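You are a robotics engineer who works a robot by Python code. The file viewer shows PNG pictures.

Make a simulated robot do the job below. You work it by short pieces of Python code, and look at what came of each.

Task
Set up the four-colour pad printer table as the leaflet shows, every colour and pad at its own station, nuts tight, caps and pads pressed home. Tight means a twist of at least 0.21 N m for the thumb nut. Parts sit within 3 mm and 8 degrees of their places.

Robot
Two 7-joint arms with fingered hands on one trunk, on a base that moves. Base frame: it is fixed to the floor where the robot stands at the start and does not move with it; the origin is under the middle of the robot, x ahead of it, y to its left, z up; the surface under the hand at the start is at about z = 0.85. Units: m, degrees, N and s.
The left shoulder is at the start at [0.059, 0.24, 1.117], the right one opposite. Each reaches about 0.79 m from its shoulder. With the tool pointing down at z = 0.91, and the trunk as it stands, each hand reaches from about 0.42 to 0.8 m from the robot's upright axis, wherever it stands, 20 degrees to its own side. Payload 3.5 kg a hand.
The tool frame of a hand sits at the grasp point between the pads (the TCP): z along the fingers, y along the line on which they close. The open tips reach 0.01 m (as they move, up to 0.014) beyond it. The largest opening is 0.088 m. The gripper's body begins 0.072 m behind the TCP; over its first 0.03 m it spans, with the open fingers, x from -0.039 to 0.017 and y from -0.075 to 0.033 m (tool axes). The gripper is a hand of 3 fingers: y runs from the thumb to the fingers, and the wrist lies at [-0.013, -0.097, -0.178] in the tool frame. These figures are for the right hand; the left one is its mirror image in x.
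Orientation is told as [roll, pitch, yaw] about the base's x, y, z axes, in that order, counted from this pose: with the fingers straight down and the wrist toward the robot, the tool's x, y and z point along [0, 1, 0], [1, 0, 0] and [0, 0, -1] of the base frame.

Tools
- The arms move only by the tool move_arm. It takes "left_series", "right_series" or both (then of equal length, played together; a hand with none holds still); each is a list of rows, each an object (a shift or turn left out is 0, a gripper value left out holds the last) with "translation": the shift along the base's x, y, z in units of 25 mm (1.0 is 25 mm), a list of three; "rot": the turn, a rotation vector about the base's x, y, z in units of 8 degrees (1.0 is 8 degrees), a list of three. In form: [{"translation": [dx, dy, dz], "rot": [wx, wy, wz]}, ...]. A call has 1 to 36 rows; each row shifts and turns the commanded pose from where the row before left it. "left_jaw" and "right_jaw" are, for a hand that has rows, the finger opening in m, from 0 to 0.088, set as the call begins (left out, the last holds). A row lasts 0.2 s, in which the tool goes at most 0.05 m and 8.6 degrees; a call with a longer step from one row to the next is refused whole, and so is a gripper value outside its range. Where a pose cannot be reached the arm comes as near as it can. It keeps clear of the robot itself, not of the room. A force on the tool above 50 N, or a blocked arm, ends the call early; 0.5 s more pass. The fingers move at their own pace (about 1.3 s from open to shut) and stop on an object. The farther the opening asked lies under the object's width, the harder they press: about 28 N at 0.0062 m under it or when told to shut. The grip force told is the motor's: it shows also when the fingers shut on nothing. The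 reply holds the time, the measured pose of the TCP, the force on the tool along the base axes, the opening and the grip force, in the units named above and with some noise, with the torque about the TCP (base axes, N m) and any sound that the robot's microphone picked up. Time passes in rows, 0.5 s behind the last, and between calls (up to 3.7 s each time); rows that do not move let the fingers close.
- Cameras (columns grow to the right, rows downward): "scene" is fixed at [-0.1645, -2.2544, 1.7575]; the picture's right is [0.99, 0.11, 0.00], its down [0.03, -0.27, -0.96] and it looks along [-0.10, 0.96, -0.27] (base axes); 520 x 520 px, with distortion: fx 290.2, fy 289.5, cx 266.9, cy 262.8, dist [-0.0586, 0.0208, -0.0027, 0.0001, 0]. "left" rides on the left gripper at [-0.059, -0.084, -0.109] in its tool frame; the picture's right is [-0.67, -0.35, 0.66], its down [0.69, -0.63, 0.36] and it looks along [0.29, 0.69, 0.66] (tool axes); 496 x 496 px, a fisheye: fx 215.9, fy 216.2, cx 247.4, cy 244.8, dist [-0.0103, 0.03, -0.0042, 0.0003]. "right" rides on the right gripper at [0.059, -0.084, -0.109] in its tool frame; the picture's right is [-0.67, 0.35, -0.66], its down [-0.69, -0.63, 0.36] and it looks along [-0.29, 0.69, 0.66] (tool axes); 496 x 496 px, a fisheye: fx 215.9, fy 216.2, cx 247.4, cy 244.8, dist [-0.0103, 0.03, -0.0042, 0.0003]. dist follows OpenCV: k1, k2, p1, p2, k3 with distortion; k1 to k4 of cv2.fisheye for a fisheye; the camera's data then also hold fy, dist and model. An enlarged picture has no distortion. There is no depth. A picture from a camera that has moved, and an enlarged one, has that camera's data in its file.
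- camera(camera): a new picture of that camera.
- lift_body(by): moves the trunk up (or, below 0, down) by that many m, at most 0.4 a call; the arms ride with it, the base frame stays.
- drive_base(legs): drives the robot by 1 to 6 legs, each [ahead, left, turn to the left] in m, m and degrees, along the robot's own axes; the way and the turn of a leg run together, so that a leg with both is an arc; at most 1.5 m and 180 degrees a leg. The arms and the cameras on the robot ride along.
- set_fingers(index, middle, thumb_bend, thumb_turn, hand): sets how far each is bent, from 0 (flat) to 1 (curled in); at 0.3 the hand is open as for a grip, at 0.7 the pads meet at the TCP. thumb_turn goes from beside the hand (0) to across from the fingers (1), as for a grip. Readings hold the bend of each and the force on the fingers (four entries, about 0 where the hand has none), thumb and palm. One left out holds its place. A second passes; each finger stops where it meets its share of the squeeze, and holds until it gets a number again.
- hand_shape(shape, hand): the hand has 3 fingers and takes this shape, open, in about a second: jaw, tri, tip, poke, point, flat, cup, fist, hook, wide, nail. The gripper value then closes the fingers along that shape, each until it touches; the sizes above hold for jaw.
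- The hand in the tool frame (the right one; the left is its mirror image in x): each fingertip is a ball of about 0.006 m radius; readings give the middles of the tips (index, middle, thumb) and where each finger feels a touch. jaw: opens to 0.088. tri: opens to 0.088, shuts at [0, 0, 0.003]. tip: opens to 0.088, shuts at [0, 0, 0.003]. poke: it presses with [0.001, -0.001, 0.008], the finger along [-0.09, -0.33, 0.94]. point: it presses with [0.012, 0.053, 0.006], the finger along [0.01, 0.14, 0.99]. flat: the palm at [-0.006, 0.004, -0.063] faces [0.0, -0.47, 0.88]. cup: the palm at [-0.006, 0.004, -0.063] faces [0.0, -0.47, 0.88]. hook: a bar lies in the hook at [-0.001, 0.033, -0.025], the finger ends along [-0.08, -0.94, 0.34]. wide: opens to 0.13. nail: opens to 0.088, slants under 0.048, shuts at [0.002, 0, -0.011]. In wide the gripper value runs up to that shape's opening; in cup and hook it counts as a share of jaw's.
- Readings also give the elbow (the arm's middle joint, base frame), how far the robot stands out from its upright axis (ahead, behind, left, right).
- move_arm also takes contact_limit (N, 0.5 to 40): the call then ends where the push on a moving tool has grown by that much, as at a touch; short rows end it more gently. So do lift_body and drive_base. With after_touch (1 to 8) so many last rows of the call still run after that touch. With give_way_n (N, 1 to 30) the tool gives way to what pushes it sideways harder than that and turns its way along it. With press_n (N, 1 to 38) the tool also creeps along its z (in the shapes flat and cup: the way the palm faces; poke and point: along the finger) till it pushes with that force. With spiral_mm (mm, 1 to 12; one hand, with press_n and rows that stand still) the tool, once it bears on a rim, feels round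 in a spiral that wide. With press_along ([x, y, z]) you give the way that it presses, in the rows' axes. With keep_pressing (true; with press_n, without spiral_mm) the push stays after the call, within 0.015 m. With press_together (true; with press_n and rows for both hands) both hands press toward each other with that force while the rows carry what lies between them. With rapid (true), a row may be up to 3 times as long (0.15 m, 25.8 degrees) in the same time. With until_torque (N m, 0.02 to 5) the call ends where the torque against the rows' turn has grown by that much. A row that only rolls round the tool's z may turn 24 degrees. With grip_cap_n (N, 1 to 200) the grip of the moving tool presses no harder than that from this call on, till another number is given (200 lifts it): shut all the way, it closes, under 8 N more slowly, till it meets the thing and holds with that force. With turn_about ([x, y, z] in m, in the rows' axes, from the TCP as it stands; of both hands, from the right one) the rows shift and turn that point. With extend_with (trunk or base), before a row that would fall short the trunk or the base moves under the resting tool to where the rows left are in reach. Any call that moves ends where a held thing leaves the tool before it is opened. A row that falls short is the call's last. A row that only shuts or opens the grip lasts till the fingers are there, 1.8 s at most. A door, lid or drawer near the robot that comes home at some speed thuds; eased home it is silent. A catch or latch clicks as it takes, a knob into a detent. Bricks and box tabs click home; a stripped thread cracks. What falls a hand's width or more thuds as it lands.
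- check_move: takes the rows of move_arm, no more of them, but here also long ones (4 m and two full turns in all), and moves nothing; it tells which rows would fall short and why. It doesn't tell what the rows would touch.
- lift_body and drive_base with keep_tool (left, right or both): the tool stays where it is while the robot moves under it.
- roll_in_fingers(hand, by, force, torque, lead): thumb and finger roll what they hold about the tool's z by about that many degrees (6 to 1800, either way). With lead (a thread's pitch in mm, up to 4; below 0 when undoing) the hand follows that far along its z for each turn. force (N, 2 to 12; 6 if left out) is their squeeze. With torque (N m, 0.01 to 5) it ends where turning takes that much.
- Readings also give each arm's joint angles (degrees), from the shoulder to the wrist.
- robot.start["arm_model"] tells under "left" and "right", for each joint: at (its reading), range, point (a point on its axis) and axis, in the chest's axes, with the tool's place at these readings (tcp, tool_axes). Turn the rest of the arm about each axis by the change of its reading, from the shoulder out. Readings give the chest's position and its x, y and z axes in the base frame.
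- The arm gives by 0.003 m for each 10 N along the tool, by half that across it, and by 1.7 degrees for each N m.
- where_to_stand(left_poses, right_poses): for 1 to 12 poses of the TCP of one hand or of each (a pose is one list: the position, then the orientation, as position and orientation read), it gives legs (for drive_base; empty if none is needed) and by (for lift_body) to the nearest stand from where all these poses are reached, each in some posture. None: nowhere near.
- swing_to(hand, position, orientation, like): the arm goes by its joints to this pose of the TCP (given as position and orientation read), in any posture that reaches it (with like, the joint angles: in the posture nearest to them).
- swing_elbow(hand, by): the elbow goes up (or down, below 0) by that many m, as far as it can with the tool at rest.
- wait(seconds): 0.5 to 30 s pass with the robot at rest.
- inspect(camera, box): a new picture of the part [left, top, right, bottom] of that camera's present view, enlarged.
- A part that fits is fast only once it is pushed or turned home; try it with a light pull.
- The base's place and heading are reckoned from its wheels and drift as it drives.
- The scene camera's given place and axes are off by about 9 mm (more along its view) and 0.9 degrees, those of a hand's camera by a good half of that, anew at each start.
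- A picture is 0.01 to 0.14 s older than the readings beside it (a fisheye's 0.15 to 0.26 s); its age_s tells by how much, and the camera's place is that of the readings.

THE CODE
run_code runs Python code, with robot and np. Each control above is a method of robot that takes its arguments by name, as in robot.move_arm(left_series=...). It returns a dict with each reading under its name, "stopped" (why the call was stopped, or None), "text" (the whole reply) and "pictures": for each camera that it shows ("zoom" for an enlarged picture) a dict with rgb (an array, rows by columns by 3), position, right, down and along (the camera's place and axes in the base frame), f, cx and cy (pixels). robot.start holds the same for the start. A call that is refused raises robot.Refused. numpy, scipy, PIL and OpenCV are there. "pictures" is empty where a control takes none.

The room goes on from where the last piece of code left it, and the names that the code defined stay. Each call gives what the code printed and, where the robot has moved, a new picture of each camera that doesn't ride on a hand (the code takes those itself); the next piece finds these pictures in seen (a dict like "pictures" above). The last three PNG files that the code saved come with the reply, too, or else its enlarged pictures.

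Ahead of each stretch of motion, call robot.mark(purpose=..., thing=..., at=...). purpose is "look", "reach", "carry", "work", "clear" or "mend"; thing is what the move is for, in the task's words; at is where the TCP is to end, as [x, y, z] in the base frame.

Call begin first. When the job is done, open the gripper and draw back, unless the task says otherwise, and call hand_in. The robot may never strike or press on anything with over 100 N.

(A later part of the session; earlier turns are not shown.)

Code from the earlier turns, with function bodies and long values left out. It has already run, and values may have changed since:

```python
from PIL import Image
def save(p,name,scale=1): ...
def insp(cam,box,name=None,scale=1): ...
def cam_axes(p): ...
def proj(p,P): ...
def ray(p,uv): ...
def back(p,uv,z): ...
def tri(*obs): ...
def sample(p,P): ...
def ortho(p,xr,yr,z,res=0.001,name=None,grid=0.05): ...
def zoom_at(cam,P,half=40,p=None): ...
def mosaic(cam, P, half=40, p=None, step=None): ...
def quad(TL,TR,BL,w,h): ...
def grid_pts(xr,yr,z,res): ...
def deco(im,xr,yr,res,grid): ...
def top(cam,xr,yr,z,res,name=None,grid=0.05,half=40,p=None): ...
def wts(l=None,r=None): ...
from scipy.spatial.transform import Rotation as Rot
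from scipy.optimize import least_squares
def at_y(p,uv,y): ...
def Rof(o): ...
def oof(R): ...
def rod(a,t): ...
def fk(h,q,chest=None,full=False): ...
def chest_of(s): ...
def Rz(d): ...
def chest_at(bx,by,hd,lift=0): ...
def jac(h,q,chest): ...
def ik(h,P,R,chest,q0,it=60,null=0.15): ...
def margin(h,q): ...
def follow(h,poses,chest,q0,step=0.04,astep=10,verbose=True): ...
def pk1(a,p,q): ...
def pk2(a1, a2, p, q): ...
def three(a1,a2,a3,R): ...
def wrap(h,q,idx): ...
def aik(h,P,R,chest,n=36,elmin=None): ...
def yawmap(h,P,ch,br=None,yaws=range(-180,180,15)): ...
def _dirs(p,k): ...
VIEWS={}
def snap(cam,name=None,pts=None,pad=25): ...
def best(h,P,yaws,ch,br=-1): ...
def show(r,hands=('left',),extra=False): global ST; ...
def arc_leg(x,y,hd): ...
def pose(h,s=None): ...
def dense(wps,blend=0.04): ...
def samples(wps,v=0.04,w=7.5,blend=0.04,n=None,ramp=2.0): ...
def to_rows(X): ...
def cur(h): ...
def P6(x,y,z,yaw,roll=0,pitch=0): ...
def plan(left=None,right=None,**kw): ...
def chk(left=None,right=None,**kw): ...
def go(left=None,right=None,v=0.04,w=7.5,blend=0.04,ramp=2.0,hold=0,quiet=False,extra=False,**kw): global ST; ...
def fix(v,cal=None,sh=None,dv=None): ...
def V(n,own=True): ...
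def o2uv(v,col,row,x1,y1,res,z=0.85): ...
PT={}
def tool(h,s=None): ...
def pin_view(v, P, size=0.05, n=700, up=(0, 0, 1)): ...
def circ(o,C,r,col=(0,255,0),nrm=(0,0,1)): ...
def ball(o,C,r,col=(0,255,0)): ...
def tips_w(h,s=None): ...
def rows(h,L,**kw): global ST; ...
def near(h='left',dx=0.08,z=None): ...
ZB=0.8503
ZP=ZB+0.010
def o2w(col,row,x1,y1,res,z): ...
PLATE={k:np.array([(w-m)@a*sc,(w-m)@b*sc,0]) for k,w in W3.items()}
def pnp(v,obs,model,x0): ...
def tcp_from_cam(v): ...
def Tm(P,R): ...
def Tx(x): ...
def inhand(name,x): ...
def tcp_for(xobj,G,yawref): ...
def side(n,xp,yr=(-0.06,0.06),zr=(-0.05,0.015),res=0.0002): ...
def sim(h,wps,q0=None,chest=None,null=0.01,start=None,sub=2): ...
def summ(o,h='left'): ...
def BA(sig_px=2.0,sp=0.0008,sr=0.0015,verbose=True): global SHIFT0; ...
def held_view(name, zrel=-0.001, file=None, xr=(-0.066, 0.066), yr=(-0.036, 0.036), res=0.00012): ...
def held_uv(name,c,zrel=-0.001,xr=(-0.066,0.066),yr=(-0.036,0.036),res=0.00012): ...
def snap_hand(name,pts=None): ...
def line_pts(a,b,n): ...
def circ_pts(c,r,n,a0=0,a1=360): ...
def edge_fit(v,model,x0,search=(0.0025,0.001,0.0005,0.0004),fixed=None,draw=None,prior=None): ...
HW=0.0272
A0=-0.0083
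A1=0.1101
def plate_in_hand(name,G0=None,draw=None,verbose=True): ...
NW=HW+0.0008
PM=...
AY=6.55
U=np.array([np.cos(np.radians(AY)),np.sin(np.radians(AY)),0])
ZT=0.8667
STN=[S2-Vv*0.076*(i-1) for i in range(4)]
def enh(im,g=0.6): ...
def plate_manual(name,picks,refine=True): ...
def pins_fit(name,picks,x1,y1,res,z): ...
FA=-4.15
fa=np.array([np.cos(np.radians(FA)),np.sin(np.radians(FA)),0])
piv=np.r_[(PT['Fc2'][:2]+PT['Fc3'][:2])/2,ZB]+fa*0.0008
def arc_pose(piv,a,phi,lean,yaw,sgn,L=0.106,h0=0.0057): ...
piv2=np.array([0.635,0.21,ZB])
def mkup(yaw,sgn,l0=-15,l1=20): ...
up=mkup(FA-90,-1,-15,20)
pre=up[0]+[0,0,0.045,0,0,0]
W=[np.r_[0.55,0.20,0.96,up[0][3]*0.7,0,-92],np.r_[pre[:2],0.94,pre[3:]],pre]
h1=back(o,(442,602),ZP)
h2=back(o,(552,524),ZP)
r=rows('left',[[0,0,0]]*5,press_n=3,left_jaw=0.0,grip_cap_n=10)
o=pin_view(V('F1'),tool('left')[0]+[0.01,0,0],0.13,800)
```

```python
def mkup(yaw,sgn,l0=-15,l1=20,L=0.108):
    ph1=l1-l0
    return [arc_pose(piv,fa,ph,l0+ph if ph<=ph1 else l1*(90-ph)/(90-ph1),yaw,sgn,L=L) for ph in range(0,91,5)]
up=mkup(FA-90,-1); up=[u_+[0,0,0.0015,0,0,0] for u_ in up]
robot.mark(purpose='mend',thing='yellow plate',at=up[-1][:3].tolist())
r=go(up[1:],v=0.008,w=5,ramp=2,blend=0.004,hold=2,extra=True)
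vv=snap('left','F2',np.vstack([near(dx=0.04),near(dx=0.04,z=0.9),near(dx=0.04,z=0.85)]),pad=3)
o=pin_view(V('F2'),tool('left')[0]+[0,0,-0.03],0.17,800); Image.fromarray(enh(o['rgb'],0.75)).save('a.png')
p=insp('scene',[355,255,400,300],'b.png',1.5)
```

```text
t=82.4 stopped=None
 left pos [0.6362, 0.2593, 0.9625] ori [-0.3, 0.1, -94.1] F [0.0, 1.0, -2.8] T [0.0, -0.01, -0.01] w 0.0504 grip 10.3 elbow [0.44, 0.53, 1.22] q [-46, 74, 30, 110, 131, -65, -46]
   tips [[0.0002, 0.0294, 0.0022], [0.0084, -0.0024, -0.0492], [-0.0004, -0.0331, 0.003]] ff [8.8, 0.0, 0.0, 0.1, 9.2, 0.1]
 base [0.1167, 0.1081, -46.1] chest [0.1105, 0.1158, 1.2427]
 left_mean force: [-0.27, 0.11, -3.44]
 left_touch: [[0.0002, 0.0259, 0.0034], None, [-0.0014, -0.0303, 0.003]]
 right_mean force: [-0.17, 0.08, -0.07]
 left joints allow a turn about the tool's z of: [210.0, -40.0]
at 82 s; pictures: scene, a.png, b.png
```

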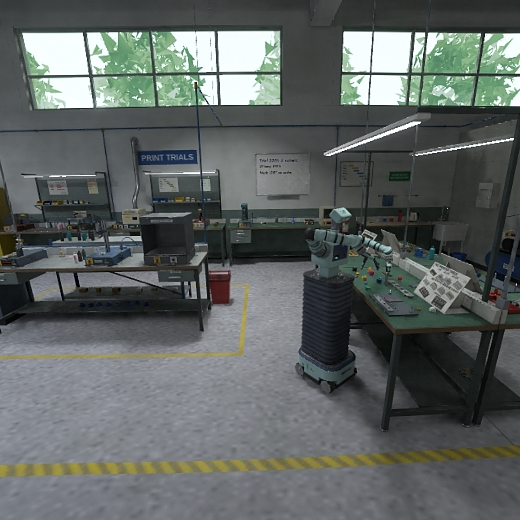

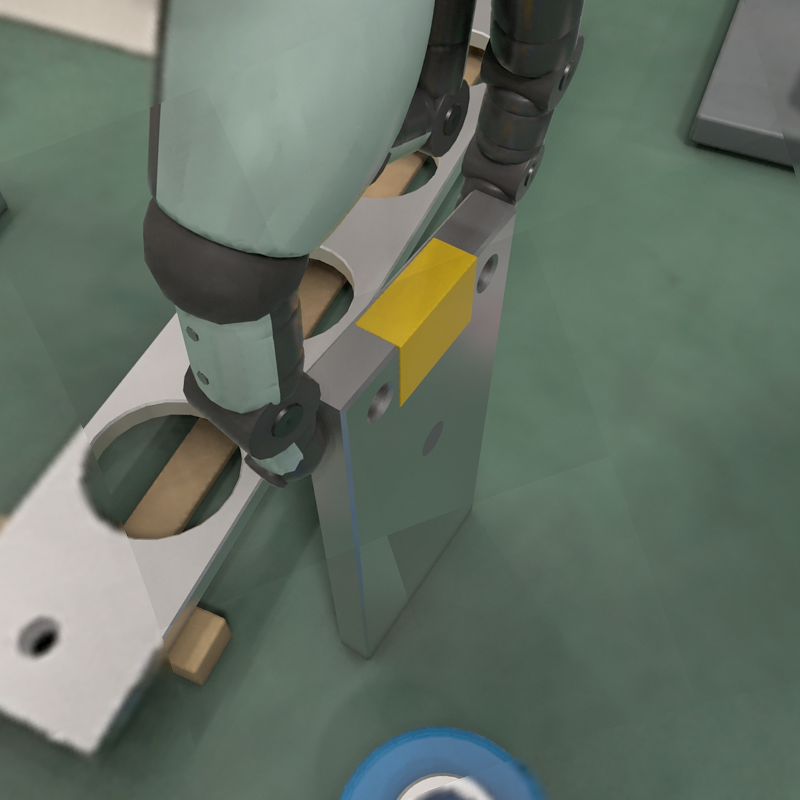

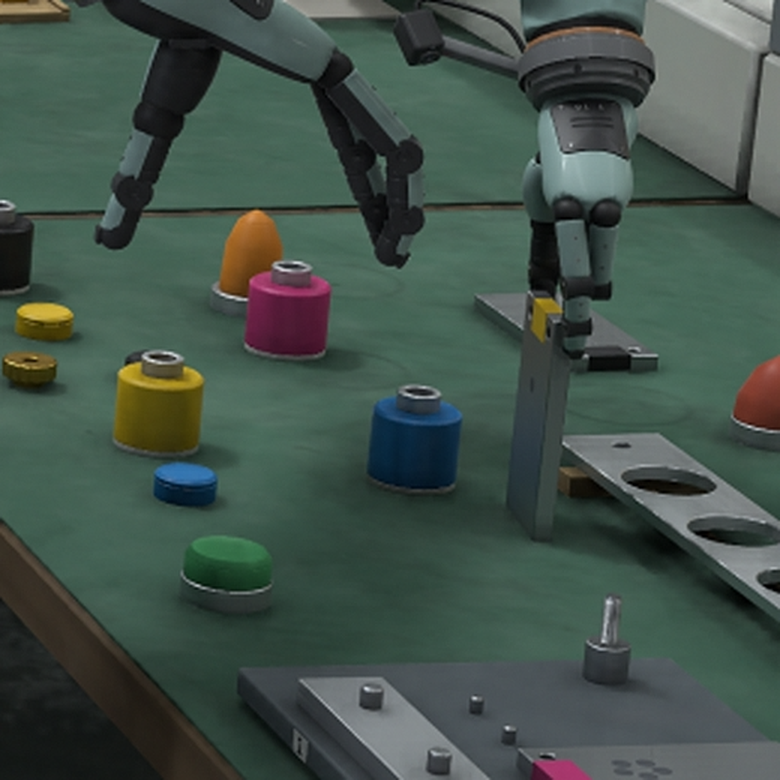

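```python
mdl=dict(e1=np.array([-0.0092,0.0123,-0.009]),e2=np.array([-0.0092,-0.0123,-0.009]),e3=np.array([-0.0092,-0.0123,0]),e4=np.array([-0.0092,0.0123,0]),t1=PLATE['t1'],dot=np.array([0.034,0,0]),h1=PLATE['h1'],h2=PLATE['h2'],BL=PLATE['BL'],BR=PLATE['BR'])
pk_=dict(e1=(358,322),e2=(434,240),e3=(476,256),e4=(400,346),t1=(401,405),dot=(433,438),h1=(379,401),h2=(487,273),BL=(369,657),BR=(472,510))
best_=None
for sg in(1,-1):
    m2={k:v*[1,sg,1] for k,v in mdl.items()}
    R0_=np.array([[0,0,-1],[0,-1,0],[-1,0,0.]]).T@np.eye(3)
    ks=list(pk_); M=np.array([m2[k] for k in ks]); Uv=np.array([pk_[k] for k in ks])
    s=least_squares(lambda y:(proj(o,M@(Rot.from_rotvec(y[3:]).as_matrix()@R0_).T+y[:3])-Uv).ravel(),[0.63,0.26,0.96,0,0,0],x_scale=.001)
    Rp=Rot.from_rotvec(s.x[3:]).as_matrix()@R0_; print(sg,np.abs(s.fun).max().round(1),s.x[:3].round(4),np.degrees(s.x[3:]).round(1))
    P,R=tcp_from_cam(VIEWS['F2'])
    for t in([0.0002,0.026,0.003],[-0.0006,-0.030,0.003]): print('   contact in plate',(Rp.T@(P+R@t-s.x[:3])*1e3).round(1))
Image.fromarray(np.zeros((8,8,3),np.uint8)).save('a.png')
```

```text
1 47.7 [0.6605 0.1995 0.8802] [113.5  -0.9  36.1]
   contact in plate [ 66.2 -55.7 -20.8]
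   contact in plate [111.6 -27.8 -37.9]
-1 2.5 [0.6276 0.2602 0.96  ] [ 0.1  0.1 -3.4]
   contact in plate [ 1.3 26.6 -9.1]
   contact in plate [  1.3 -29.4  -8.9]
at 82 s; pictures: a.png
```

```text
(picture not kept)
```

```python
r=rows('left',[[0,0,-0.001],[0,0,0]],quiet=True)
r=rows('left',[[0,0,0]]*3,left_jaw=0.064,quiet=True)
r=rows('left',[[-0.002,0.0008,-0.001],[-0.0018,0.0007,-0.001],[0,0,0]],quiet=True)
r=rows('left',[[0,0,0]]*6,left_jaw=0.0,grip_cap_n=11)
vv=snap('left','F3',np.vstack([near(dx=0.04),near(dx=0.04,z=0.9),near(dx=0.04,z=0.85)]),pad=3)
o=pin_view(V('F3'),tool('left')[0]+[0,0,-0.03],0.17,800); Image.fromarray(enh(o['rgb'],0.75)).save('a.png')
```

```text
t=87.5 stopped=None
 left pos [0.631, 0.2575, 0.9593] ori [-0.3, 0.2, -94.0] F [0.1, -0.6, 1.2] T [-0.02, -0.01, 0.02] w 0.0511 grip 10.9 elbow [0.44, 0.53, 1.21] q [-47, 74, 30, 111, 130, -65, -46]
   tips [[0.0002, 0.0294, 0.003], [0.0071, -0.0026, -0.0473], [-0.0005, -0.033, 0.0029]] ff [10.8, 0.0, 0.0, 0.1, 9.7, 0.0]
 base [0.1167, 0.1081, -46.1] chest [0.1103, 0.1138, 1.2437]
 left_mean force: [0.07, -0.6, 0.31]
 left_touch: [[-0.0004, 0.0275, 0.0027], None, [-0.0001, -0.0288, 0.0029]]
 right_mean force: [0.19, 0.02, 0.01]
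 left joints allow a turn about the tool's z of: [210.0, -40.0]
at 88 s; pictures: scene, a.png
```

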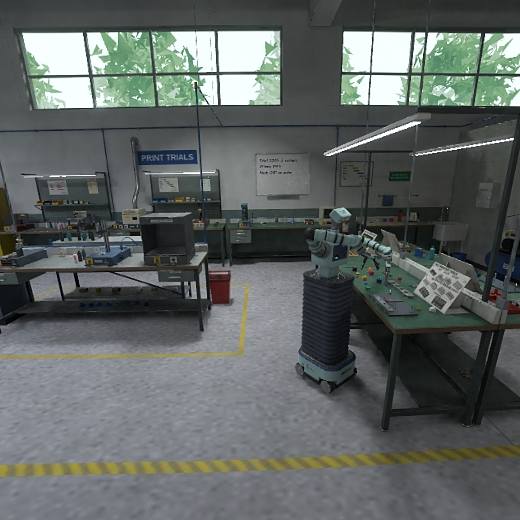

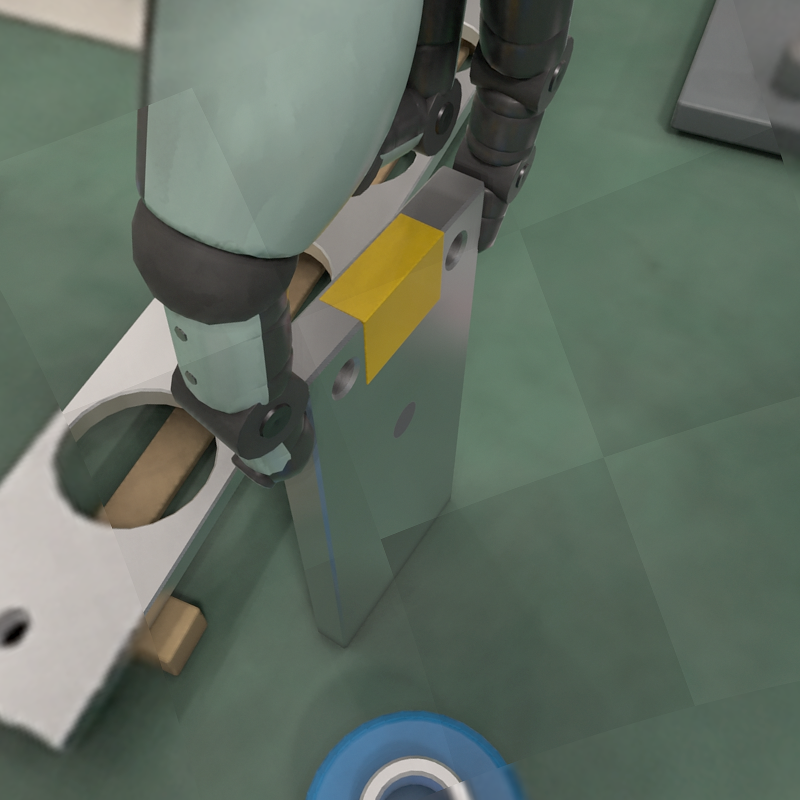

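```python
def contact_in_plate(name,o,pk_,R0_):
    m2={k:v*[1,-1,1] for k,v in mdl.items()}; ks=list(pk_); M=np.array([m2[k] for k in ks]); Uv=np.array([pk_[k] for k in ks]); P,R=tcp_from_cam(VIEWS[name])
    s=least_squares(lambda y:(proj(o,M@(Rot.from_rotvec(y[3:]).as_matrix()@R0_).T+y[:3])-Uv).ravel(),[*P,0,0,0],x_scale=.001)
    Rp=Rot.from_rotvec(s.x[3:]).as_matrix()@R0_; print(np.abs(s.fun).max().round(1),s.x[:3].round(4),np.degrees(s.x[3:]).round(1))
    cs=[(Rp.T@(P+R@t-s.x[:3])*1e3).round(1) for t in([0.0,0.027,0.003],[0,-0.029,0.003])]; print('contacts',cs); return cs
cs=contact_in_plate('F3',o,dict(e1=(321,300),e2=(403,215),e3=(443,232),e4=(363,322),t1=(367,383),dot=(404,419),h1=(344,378),h2=(456,249),BL=(346,645),BR=(450,498)),R0_)
c=cur('left'); W=[P6(c[0],c[1],c[2]+0.007,c[5]),P6(0.64,0.21,c[2]+0.007,-170),P6(0.64,0.20,c[2]+0.007,AY-270)]
chk(W); print(summ(sim('left',W)))
if -7.5<cs[0][2]<-2.5:
    robot.mark(purpose='mend',thing='yellow plate',at=W[-1][:3].tolist())
    r=go(W,v=0.008,w=6,ramp=3,blend=0.004,hold=2,extra=True)
    vv=snap('left','F4',np.vstack([near(dx=0.04),near(dx=0.04,z=0.9),near(dx=0.04,z=0.85)]),pad=3)
    o=pin_view(V('F4'),tool('left')[0]+[0,0,-0.03],0.17,800); Image.fromarray(enh(o['rgb'],0.75)).save('a.png')
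```

```text
2.8 [0.6284 0.2601 0.9613] [ 0.  -0.3 -3.7]
contacts [array([ 5.2, 27.9, -3.8]), array([  4.9, -28.1,  -4.1])]
25 rows: every row is in reach
left fingertips at the last pose, as now bent (base frame): [[0.639, 0.232, 0.963], [0.635, 0.198, 1.014], [0.646, 0.169, 0.963]]
minmarg 5 err 0.000 maxdq 3 elbow min [0.56 0.41 1.19] end q [  29.   81.  -39.  114.  148. -159. -110.] elbow [0.58 0.38 1.2 ]
t=94.4 stopped=None
 left pos [0.642, 0.2016, 0.9648] ori [0.1, -0.3, 96.1] F [0.1, -0.7, -4.8] T [0.0, -0.01, -0.01] w 0.0500 grip 11.0 elbow [0.59, 0.37, 1.23] q [38, 86, -53, 115, 138, -143, -122]
   tips [[-0.0013, 0.0312, 0.0025], [0.008, -0.0023, -0.0494], [0.0005, -0.0343, 0.0038]] ff [10.1, 0.1, 0.0, 0.1, 10.0, 0.0]
 base [0.1167, 0.1081, -46.1] chest [0.1121, 0.1134, 1.2433]
 left_mean force: [0.42, -0.1, -5.86]
 left_touch: [[-0.0017, 0.026, 0.0037], None, [0.0014, -0.0299, 0.0026]]
 right_mean force: [-0.19, 0.03, -0.02]
 left joints allow a turn about the tool's z of: [50.0, -130.0]
at 94 s; pictures: scene, a.png
```

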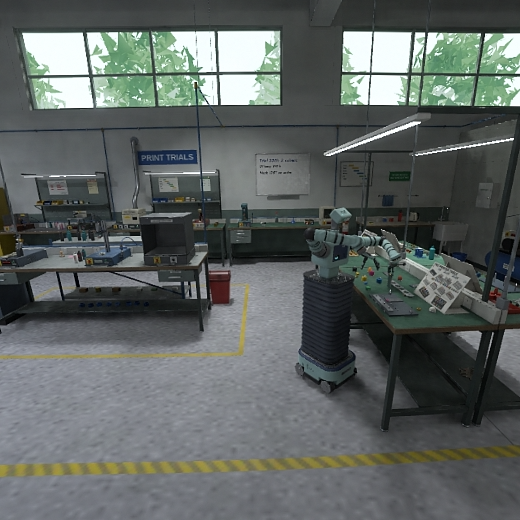

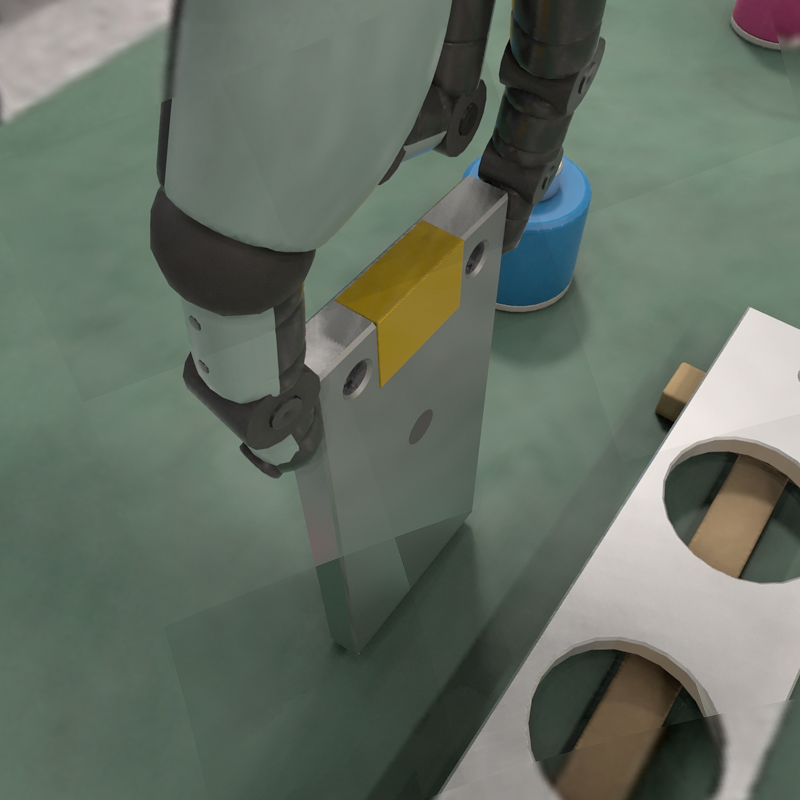

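```python
r=rows('left',[[0,0,-0.002]]*6,contact_limit=4.5)
c=cur('left'); a2=np.array([np.cos(np.radians(c[5]+270)),np.sin(np.radians(c[5]+270)),0]); Lq=c[2]-0.003-ZB
piv2=np.r_[c[:2],ZB]-a2*0.006; print(Lq,piv2)
dn=[arc_pose(piv2,a2,ph,(15*(90-ph)/40 if ph>=50 else 15 if ph>=25 else ph-10),c[5],1,L=Lq,h0=0.006) for ph in range(90,-1,-5)]
dn=[d-[0,0,0.0005,0,0,0] for d in dn[:-1]]+[dn[-1]+[0,0,0.001,0,0,0]]
chk(dn[1:]); print(summ(sim('left',dn[1:])))
robot.mark(purpose='mend',thing='yellow plate',at=dn[-1][:3].tolist())
r=go(dn[1:],v=0.009,w=5,ramp=3,blend=0.004,hold=2,extra=True)
p=insp('scene',[355,260,400,305],'b.png',1.2)
```

```text
t=96.0 stopped=stopped in row 5 (left hand): the force on the tool changed by as much as was asked; the commanded pose now lies on the row's line, as far along as the tool got
 left pos [0.6424, 0.2017, 0.9607] ori [0.1, -0.4, 96.1] F [-0.8, -0.1, -2.7] T [0.01, 0.01, -0.02] w 0.0500 grip 11.0 elbow [0.59, 0.37, 1.23] q [38, 85, -53, 115, 137, -142, -122]
   tips [[-0.0013, 0.0312, 0.0025], [0.008, -0.0023, -0.0494], [0.0005, -0.0333, 0.003]] ff [10.4, 0.0, 0.0, 0.0, 10.1, 0.1]
 base [0.1167, 0.1082, -46.1] chest [0.112, 0.1134, 1.2433]
 left_touch: [[-0.0012, 0.0267, 0.0041], None, [-0.0001, -0.0298, 0.0027]]
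 left joints allow a turn about the tool's z of: [50.0, -140.0]
 stopped in row 5 (left hand): the force on the tool changed by as much as was asked; the commanded pose now lies on the row's line, as far along as the tool got
0.10740000000000005 [0.63643397 0.20106242 0.8503    ]
9 rows: every row is in reach
left fingertips at the last pose, as now bent (base frame): [[0.527, 0.22, 0.857], [0.513, 0.186, 0.907], [0.533, 0.156, 0.857]]
minmarg 18 err 0.000 maxdq 5 elbow min [0.58 0.34 1.14] end q [  33.   69.  -69.  126.  115. -138.  -94.] elbow [0.58 0.34 1.14]
t=101.4 stopped=None
 left pos [0.529, 0.1894, 0.8593] ori [-9.8, 0.0, 96.2] F [-0.5, -0.8, -2.9] T [0.04, -0.02, -0.01] w 0.0501 grip 11.1 elbow [0.58, 0.34, 1.14] q [32, 69, -68, 127, 116, -138, -94]
   tips [[0.0006, 0.0285, 0.0026], [0.008, -0.0023, -0.0494], [-0.0013, -0.0345, 0.0029]] ff [10.3, 0.0, 0.1, 0.0, 10.3, 0.0]
 base [0.1166, 0.1081, -46.1] chest [0.1105, 0.1128, 1.2435]
 left_mean force: [-0.41, 0.12, -3.06]
 left_touch: [[-0.0001, 0.0261, 0.0036], None, [-0.0008, -0.03, 0.003]]
 right_mean force: [0.03, 0.12, -0.03]
 left joints allow a turn about the tool's z of: [100.0, -150.0]
at 101 s; pictures: scene, b.png
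```

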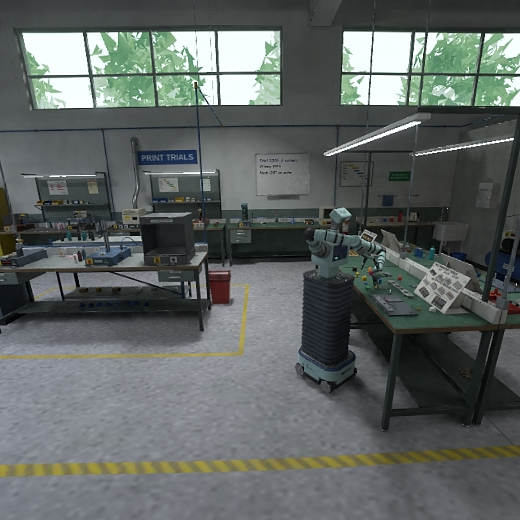

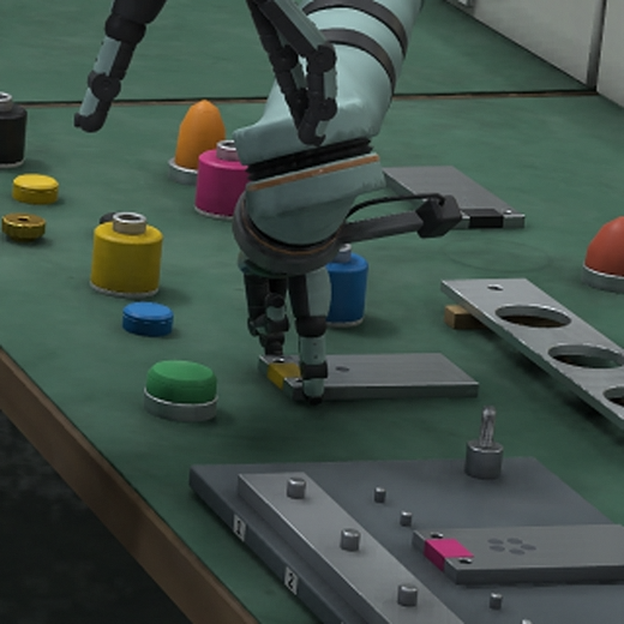

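```python
robot.mark(purpose='mend',thing='yellow plate',at=[0.577,0.195,0.86])
r=rows('left',[[0,0,-0.0005],[0,0,0],[0,0,0]],left_jaw=0.07,quiet=True)
c=cur('left'); r=go([P6(0.54,0.19,0.91,c[5]+5,-5)],v=0.025,quiet=True)
r=robot.hand_shape(shape='jaw',hand='left'); ST=r
W=[P6(0.577,0.195,0.91,-95),P6(0.577,0.195,0.89,-83.7)]
chk(W); print(summ(sim('left',W)))
r=go(W,blend=0.008,hold=2,left_jaw=0.067)
def flat_plate(name,x0,z=None,draw=None):
    x0=list(x0); v=V(name,own=False)
    x,q=edge_fit(v,PM_FLAT(v,x0),[x0[0],x0[1],ZP if z is None else z,0,0,x0[2]],search=(0.004,0.002,0.001,0.0005),fixed=(3,4),draw=draw)
    a=np.array([np.cos(np.radians(x[5])),np.sin(np.radians(x[5])),0]); print(name,q,x.round(4),'centre',(x[:3]+a*0.051).round(4)); return x,x[:3]+a*0.051
def PM_FLAT(v,x0):
    a=np.array([np.cos(np.radians(x0[2])),np.sin(np.radians(x0[2])),0]); b=np.cross([0,0,1],a); d=v['position']-np.array([x0[0],x0[1],ZP]); ca,cb=d@a,d@b; m=[]
    for s in(1,-1):
        e=(NW*s,-0.0008) if cb*s>0.03 else (HW*s,0); m+=line_pts([A0+.002,*e],[A1-.002,*e],24)
    for s,A in((-1,A0),(1,A1)):
        e=(A+0.0008*s,-0.0008) if (ca-A)*s>0.003 else (A,0); m+=line_pts([e[0],-HW+.002,e[1]],[e[0],HW-.002,e[1]],12)
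    return m+circ_pts([0,0.018,0],0.004,16)+circ_pts([0,-0.018,0],0.004,16)
vv=snap('left','Y0',grid_pts((0.51,0.65),(0.155,0.24),0.86,0.02),pad=3)
x,C=flat_plate('Y0',[0.526,0.189,6.3],draw=('a.png',700))
```

```text
26 rows: every row is in reach
left fingertips at the last pose, as now bent (base frame): [[0.576, 0.145, 0.888], [0.59, 0.148, 0.887], [0.571, 0.244, 0.89]]
minmarg 1 err 0.000 maxdq 11 elbow min [0.59 0.35 1.19] end q [-21. 105. -31. 123. 157.  -2. -89.] elbow [0.53 0.45 1.3 ]
t=111.3 stopped=None
 left pos [0.5754, 0.1936, 0.8904] ori [-0.1, 0.1, -84.2] F [-0.2, 0.0, 0.4] T [-0.03, -0.02, 0.02] w 0.0669 grip 0.2 elbow [0.53, 0.45, 1.31] q [-21, 106, -31, 124, 161, -1, -92]
 base [0.1167, 0.1081, -46.1] chest [0.1118, 0.114, 1.2437]
 left_mean force: [0.29, -0.19, -0.29]
 right_mean force: [-0.42, 0.1, -0.35]
 left joints allow a turn about the tool's z of: [240.0, -160.0]
Y0 (83, 104, 0.27) [0.5302 0.1875 0.8596 0.     0.     6.6671] centre [0.5809 0.1935 0.8596]
at 111 s; pictures: scene, a.png
```

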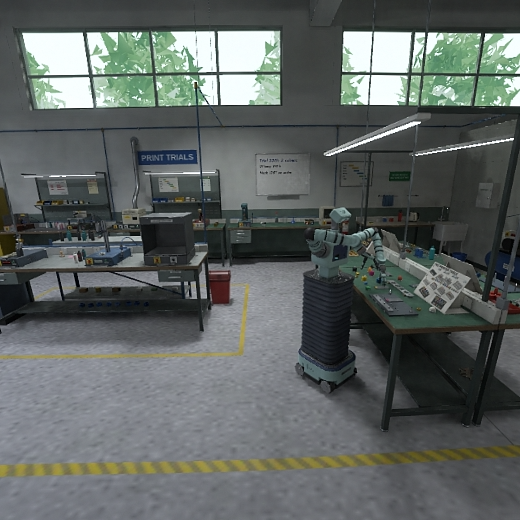

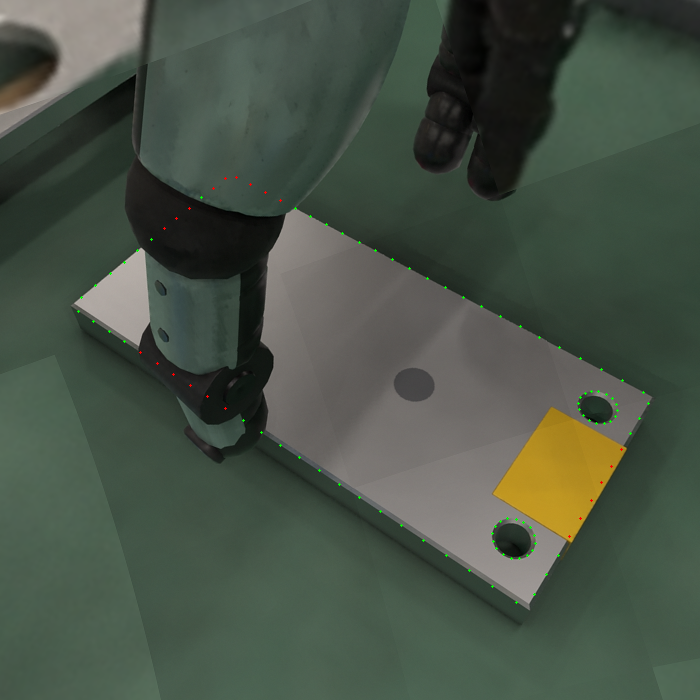

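```python
robot.mark(purpose='reach',thing='yellow plate',at=[0.581,0.1935,0.86])
r=show(robot.swing_elbow(hand='left',by=-0.13))
pkp=P6(C[0]+0.0006,C[1],0.8635,x[5]-90)
tgY=np.r_[STN[0][:2]+U[:2]*0.0515,0.8765,0,0,AY-90]
route=[P6(C[0],C[1],0.873,AY-90),P6(0.56,0.09,0.875,AY-90),P6(0.52,0.055,0.908,AY-90),P6(0.508,0.0,0.909,AY-90),P6(0.54,-0.055,0.905,AY-90),tgY+[0,0,0.012,0,0,0]]
o_=sim('left',[pkp]+route); print(summ(o_)); print([int(p[1][5]) for p in o_])
Image.fromarray(np.zeros((8,8,3),np.uint8)).save('a.png')
```

```text
t=113.3 stopped=None
 left pos [0.5756, 0.1926, 0.89] ori [-0.1, 0.1, -84.2] F [0.2, -0.2, -0.2] T [0.01, 0.01, -0.01] w 0.0669 grip 0.0 elbow [0.44, 0.52, 1.18] q [-38, 72, 7, 123, 93, -41, -21]
 base [0.1167, 0.1082, -46.1] chest [0.1114, 0.1142, 1.244]
minmarg 11 err 0.000 maxdq 7 elbow min [0.53 0.33 1.04] end q [ 18.  47. -27. 112.  68. -72.  23.] elbow [0.53 0.32 1.04]
[-41, -40, -41, -42, -45, -48, -51, -55, -58, -62, -66, -70, -73, -75, -76, -76, -74, -72, -72]
at 113 s; pictures: scene, a.png
```

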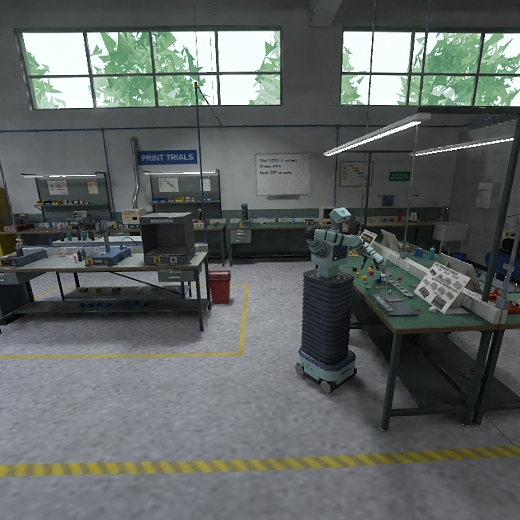

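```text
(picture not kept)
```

```python
def grip_plate(name,C,yaw,cap=15):
    a=np.array([np.cos(np.radians(yaw)),np.sin(np.radians(yaw))])
    go([P6(*(C[:2]+a*0.0005),0.8625,yaw-90)],v=0.012,quiet=True)
    r=rows('left',[[0,0,0]]*5,press_n=4,quiet=True); print('press',r['left_position'],r['left_contact_force'],r.get('left_touch'))
    r=rows('left',[[0,0,0]]*5,press_n=4,left_jaw=0.0,grip_cap_n=cap)
def lift_plate(name):
    r=rows('left',[[0,0,0.0015]]+[[0,0,0.003]]*3+[[0,0,0.0015]]+[[0,0,0]]*2)
    snap_hand(name); x,G=plate_in_hand(name); Image.fromarray(enh(held_view(name),0.8)).save('a.png'); return x,G
grip_plate('Y1',C,x[5])
robot.mark(purpose='carry',thing='yellow plate',at=tgY[:3].tolist())
x,G=lift_plate('Y1')
```

```text
press [0.5809, 0.1945, 0.8609] [-0.8, -0.4, 2.7] [None, [0.007, 0.0401, 0.0097], None]
t=117.3 stopped=None
 left pos [0.5808, 0.1945, 0.8609] ori [0.2, -0.1, -83.1] F [0.8, -0.5, 4.8] T [-0.03, -0.02, 0.05] w 0.0496 grip 14.7 elbow [0.44, 0.51, 1.16] q [-34, 69, 1, 118, 91, -40, -24]
   tips [[-0.0056, 0.0318, 0.0025], [0.0083, 0.0316, 0.0026], [-0.0005, -0.0318, 0.0019]] ff [11.4, 5.1, 0.0, 0.0, 15.2, 0.0]
 base [0.1167, 0.1082, -46.1] chest [0.1092, 0.1139, 1.2456]
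 left_mean force: [0.14, -0.67, 4.11]
 left_touch: [[-0.0061, 0.0284, 0.0057], [0.0092, 0.0279, 0.0041], [0.0006, -0.0285, 0.0032]]
 right_mean force: [-0.04, -0.1, -0.08]
 left joints allow a turn about the tool's z of: [230.0, -130.0]
t=118.8 stopped=None
 left pos [0.5827, 0.1934, 0.8704] ori [0.2, -0.1, -83.1] F [0.3, 0.1, -5.7] T [-0.04, -0.01, 0.03] w 0.0493 grip 15.2 elbow [0.45, 0.51, 1.17] q [-35, 71, 4, 120, 92, -40, -23]
   tips [[-0.0056, 0.0318, 0.0025], [0.0089, 0.0307, 0.0027], [-0.0004, -0.0327, 0.0028]] ff [9.4, 4.9, 0.0, 0.0, 14.3, 0.0]
 base [0.1167, 0.1081, -46.1] chest [0.11, 0.1144, 1.2455]
 left_mean force: [-0.11, 0.14, -5.34]
 left_touch: [[-0.0051, 0.0275, 0.0032], [0.009, 0.0276, 0.0025], [-0.0002, -0.0283, 0.0029]]
 right_mean force: [-0.2, -0.06, 0.0]
 left joints allow a turn about the tool's z of: [230.0, -130.0]
Y1 (53, 90, 0.08) centre [-0.83  0.58  1.15] z at thumb 1.69 fingers 0.61 front 3.18 rear -0.88 world [ 0.5316  0.1881  0.8668 -1.1642 -1.9354  6.4295]
at 119 s; pictures: scene, a.png
```

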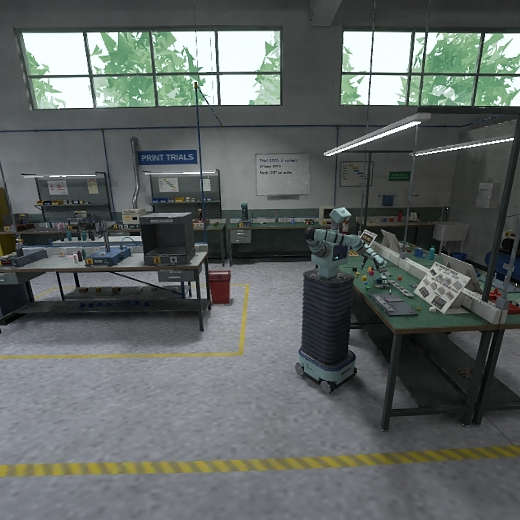

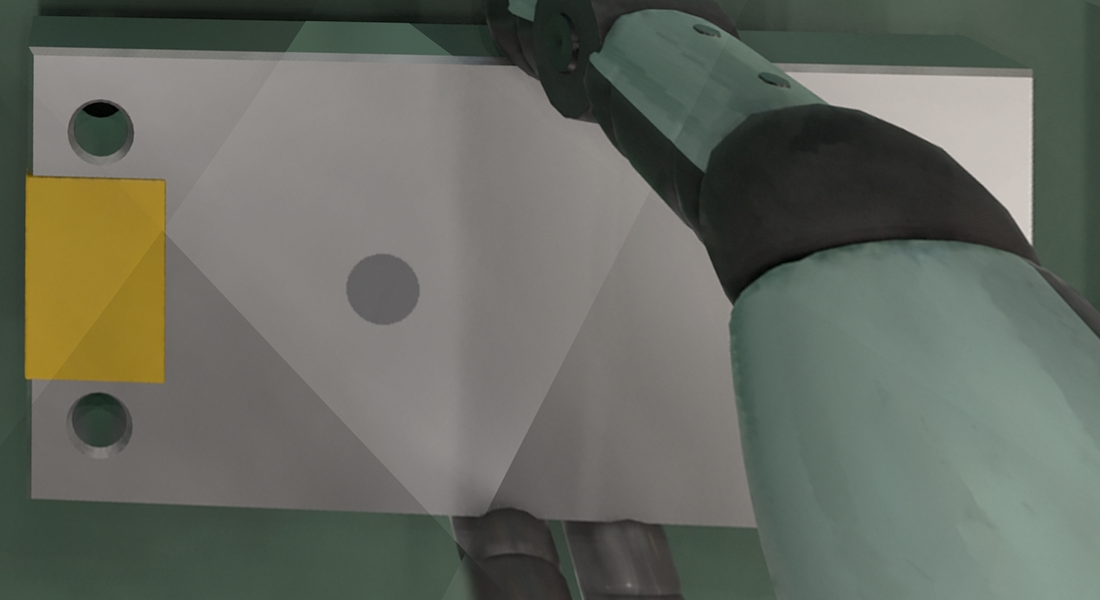

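```python
def plate_in_hand(name,G0=None,draw=None,verbose=True):
    P,R=tcp_from_cam(VIEWS[name]); v=V(name,own=False); bst=None
    if G0 is None: G0=Tm(np.array([-0.051,-0.001,0.0]),np.diag([1.,-1,-1]))
    for dx,dy,dp in[(0,0,0),(0,0,2),(0,0,-2),(-.003,0,0),(.003,0,0),(-.003,0,-2),(.003,0,2),(0,.002,0),(0,-.002,0)]:
        T=Tm(P,R)@Tm(np.array([dx,dy,0]),Rot.from_euler('y',dp,degrees=True).as_matrix())@G0; x0=np.r_[T[:3,3],Rot.from_matrix(T[:3,:3]).as_euler('xyz',degrees=True)]
        x,q=edge_fit(v,PM,x0)
        if bst is None or (q[0],-q[2])>(bst[1][0],-bst[1][2]): bst=(x,q)
        if q[0]>=87: break
    x,q=bst; G=inhand(name,x)
    if verbose:
        f=lambda a,b:((G@[a,b,0,1])[:3]*1e3).round(2)
        print(name,q,'centre',f(0.051,0),'z at thumb %.2f fingers %.2f front %.2f rear %.2f'%(f(0.051,0.0275)[2],f(0.051,-0.0275)[2],f(-0.009,0)[2],f(0.111,0)[2]),'world',x.round(4))
    return x,G
x,G=plate_in_hand('Y1'); Image.fromarray(np.zeros((8,8,3),np.uint8)).save('a.png')
```

```text
Y1 (87, 90, 0.13) centre [-2.99 -0.5  -0.44] z at thumb -0.46 fingers -0.42 front 1.72 rear -2.59 world [ 0.5293  0.1889  0.8683  0.0067 -2.0553  6.4582]
at 119 s; pictures: a.png
```

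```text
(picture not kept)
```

```python
AY=6.62; U=np.array([np.cos(np.radians(AY)),np.sin(np.radians(AY)),0]); Vv=np.array([-U[1],U[0],0])
S2=np.array([0.526,-0.1395,ZT]); STN=[S2-Vv*0.076*(i-1) for i in range(4)]
tg=tcp_for(np.r_[STN[0]+[0,0,0.010],0,0,AY],G,-83); print(tg.round(4)); ori=tg[3:]
W=[np.r_[0.555,0.11,0.876,ori],np.r_[0.508,0.055,0.909,ori],np.r_[0.503,-0.064,0.909,ori],np.r_[tg[:2]-U[:2]*0.015,0.905,ori],tg+[0,0,0.015,0,0,0]]
chk(W)
robot.mark(purpose='carry',thing='yellow plate',at=tg[:3].tolist())
r=go(W,v=0.013,ramp=3,blend=0.022,hold=2,extra=True)
pins=np.array([s+Vv*b+[0,0,0.007] for s in STN for b in(0.018,-0.018)])
snap_hand('Y2',np.vstack([pins[:4],[[0.46,-0.07,0.888],[0.468,-0.146,0.888],[0.47,-0.035,0.88]]])); x,G=plate_in_hand('Y2',G)
ortho(V('Y2',own=False),(0.43,0.58),(-0.19,0.03),0.8767,0.0002,'a.png',grid=0.02)
```

```text
[  0.5709  -0.0583   0.8762  -2.0588  -0.0281 -83.0798]
11 rows: every row is in reach
left fingertips at the last pose, as now bent (base frame): [[0.569, -0.089, 0.888], [0.582, -0.087, 0.888], [0.566, -0.026, 0.888]]
t=125.3 stopped=None
 left pos [0.5711, -0.0579, 0.8905] ori [-2.0, 0.0, -83.1] F [-0.8, -0.1, -5.4] T [0.0, -0.01, 0.01] w 0.0493 grip 14.2 elbow [0.53, 0.33, 1.05] q [18, 48, -26, 112, 70, -72, 23]
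   tips [[-0.0056, 0.0318, 0.0025], [0.0089, 0.0307, 0.0027], [-0.0004, -0.0327, 0.0028]] ff [9.2, 5.2, 0.0, 0.0, 14.5, 0.0]
 base [0.1167, 0.1081, -46.1] chest [0.1108, 0.1126, 1.2444]
 left_mean force: [0.24, 0.21, -5.46]
 left_touch: [[-0.0045, 0.0271, 0.0027], [0.0086, 0.0276, 0.0022], [0.0005, -0.0289, 0.0036]]
 right_mean force: [-0.34, 0.03, 0.21]
 left joints allow a turn about the tool's z of: [250.0, -110.0]
Y2 (71, 90, 0.15) centre [-3.71 -0.91 -0.12] z at thumb -0.27 fingers 0.04 front 4.51 rear -4.74 world [ 0.5161 -0.0631  0.8875  0.3833 -2.3354  6.7382]
at 125 s; pictures: scene, a.png
```

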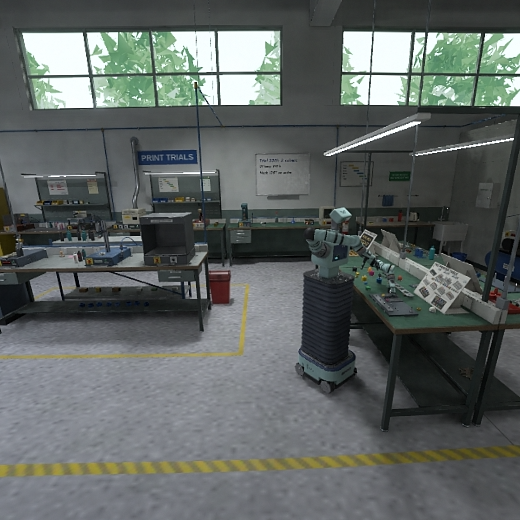

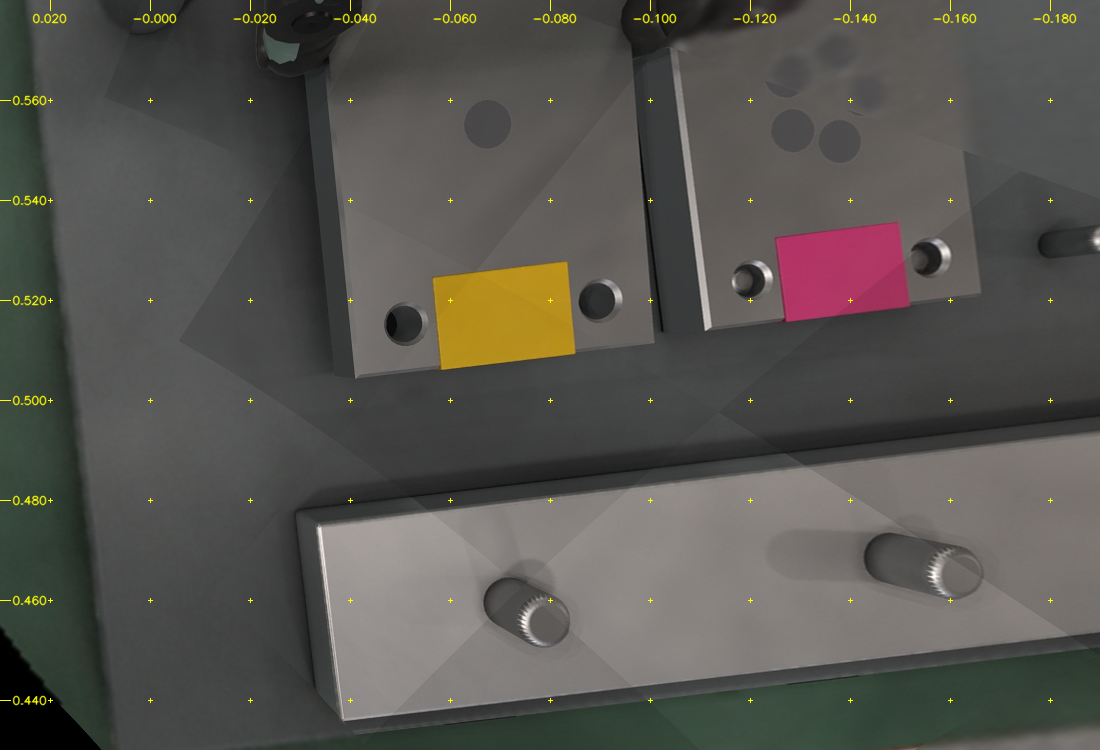

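```python
def delta_to(name,xobj,G):
    P,R=tcp_from_cam(VIEWS[name]); T=Tx(np.array(xobj,float))@np.linalg.inv(G)
    return np.r_[T[:3,3]-P,np.degrees(Rot.from_matrix(T[:3,:3]@R.T).as_rotvec())]
d=delta_to('Y2',[0.5173,-0.0629,0.8865,0,0,AY],G); print(d.round(4))
r=rows('left',[d/2,d/2,[0,0,0]],quiet=True)
r=rows('left',[[0,0,-0.0015]]*9+[[0,0,0]],contact_limit=6)
r=show(robot.wait(seconds=0.5),extra=True)
snap_hand('Y3'); Image.fromarray(enh(held_view('Y3'))).save('a.png')
```

```text
[ 0.0012  0.0001 -0.0032 -0.6523  2.275  -0.126 ]
t=128.7 stopped=stopped in row 10 (left hand): the force on the tool changed by as much as was asked; the commanded pose now lies on the row's line, as far along as the tool got
 left pos [0.5711, -0.0581, 0.8778] ori [-4.3, -0.3, -83.3] F [-0.3, -1.2, -3.1] T [-0.04, -0.05, -0.01] w 0.0499 grip 15.8 elbow [0.53, 0.33, 1.05] q [17, 48, -26, 109, 72, -69, 19]
   tips [[-0.0038, 0.0308, 0.0041], [0.008, 0.0305, 0.0031], [-0.0004, -0.0327, 0.0028]] ff [9.7, 5.2, 0.0, 0.1, 14.3, 0.0]
 base [0.1166, 0.1081, -46.1] chest [0.1105, 0.1126, 1.2444]
 left_touch: [[-0.004, 0.0275, 0.0045], [0.0081, 0.0274, 0.0026], [-0.0001, -0.0292, 0.0031]]
 left joints allow a turn about the tool's z of: [250.0, -110.0]
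 stopped in row 10 (left hand): the force on the tool changed by as much as was asked; the commanded pose now lies on the row's line, as far along as the tool got
t=129.2 stopped=None
 left pos [0.5711, -0.0581, 0.8778] ori [-4.3, -0.3, -83.3] F [-0.2, 0.3, -4.6] T [-0.01, 0.03, -0.04] w 0.0499 grip 15.1 elbow [0.53, 0.33, 1.05] q [17, 48, -26, 109, 72, -69, 19]
   tips [[-0.0038, 0.0308, 0.0041], [0.008, 0.0305, 0.0031], [-0.0004, -0.0327, 0.0028]] ff [9.6, 5.1, 0.0, 0.1, 14.5, 0.0]
 base [0.1166, 0.1081, -46.1] chest [0.1104, 0.1126, 1.2444]
 left_mean force: [-0.58, -0.13, -2.86]
 left_touch: [[-0.0046, 0.0271, 0.0042], [0.0079, 0.0276, 0.0022], [-0.0003, -0.0291, 0.0031]]
 right_mean force: [-0.21, -0.4, 0.72]
at 129 s; pictures: scene, a.png
```

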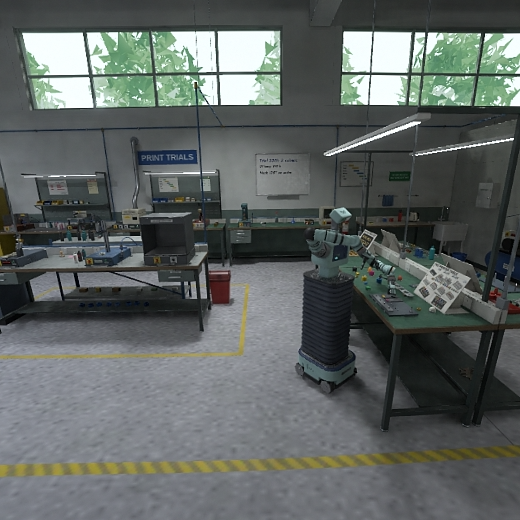

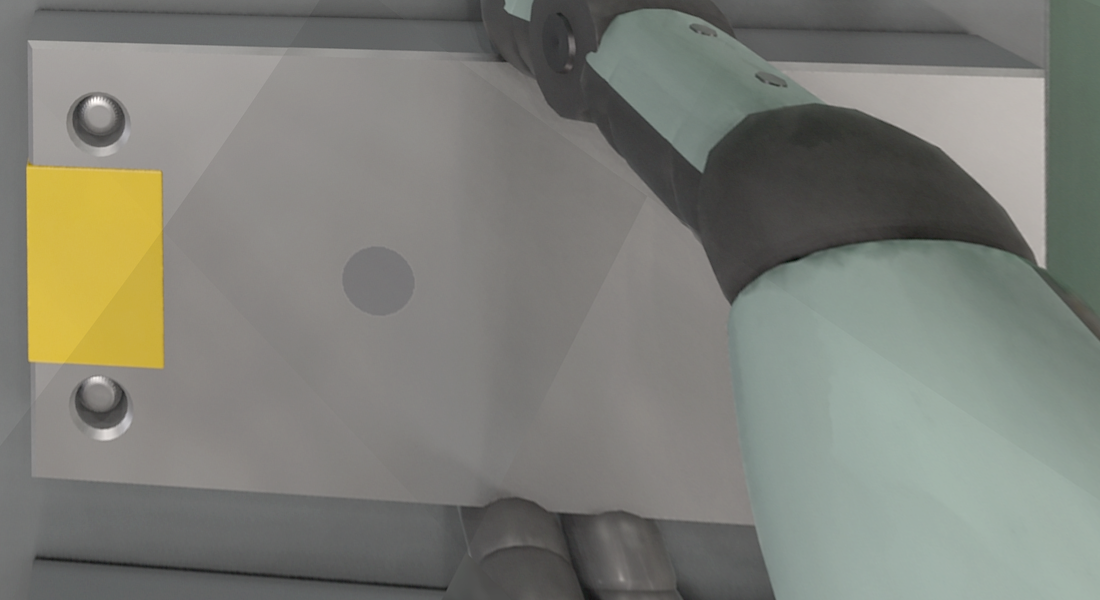

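```python
robot.mark(purpose='clear',thing='yellow plate',at=[0.58,-0.05,0.95])
r=rows('left',[[0,0,-0.001],[0,0,0],[0,0,0]],left_jaw=0.063,quiet=True)
c=cur('left'); r=go([P6(c[0],c[1],0.91,c[5],-3),P6(0.61,-0.03,0.96,-80)],v=0.03,blend=0.02,hold=2)
print(ST['chest axes'],ST['trunk travel left (down, up)'])
bm=(PT['Bh1']+PT['Bh2'])/2; BYAW=np.degrees(np.arctan2(*( (PT['Bh2']-PT['Bh1'])[[0,1]]*[1,-1]))); BC=bm+0.051*np.array([np.cos(np.radians(BYAW)),np.sin(np.radians(BYAW)),0]); print(BC,BYAW)
ortho(V('L2'),(0.66,0.82),(0.48,0.68),ZP,0.0003,'a.png',grid=0.02)
print(wts(l=[[BC[0],BC[1],0.86,0,0,BYAW-90],[0.585,-0.21,0.877,0,0,-83]]))
print(wts(l=[[0.745,0.58,0.86,0,0,5],[0.594,-0.285,0.877,0,0,-83]]))
```

```text
t=131.9 stopped=None
 left pos [0.6101, -0.0269, 0.9573] ori [-0.2, -0.1, -80.2] F [-0.2, -0.3, 0.1] T [0.01, 0.02, 0.01] w 0.0646 grip 0.1 elbow [0.56, 0.36, 1.1] q [19, 59, -20, 117, 80, -75, 27]
 base [0.1167, 0.1081, -46.1] chest [0.1098, 0.1131, 1.2443]
 left_mean force: [0.08, 0.06, -0.11]
 right_mean force: [0.19, 0.05, -0.28]
 left joints allow a turn about the tool's z of: [260.0, -80.0]
[[0.6936, -0.7185, -0.0521], [0.7194, 0.6946, -0.0001], [0.0363, -0.0374, 0.9986]] [-0.319, 0.135]
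[0.90344183 0.24597543 0.86031586] 12.729044758241939
legs: [[0.075, 0.075, 0.0]]
by: -0.1
legs: [[0.075, 0.075, 0.0]]
by: -0.1
at 132 s; pictures: scene, a.png
```

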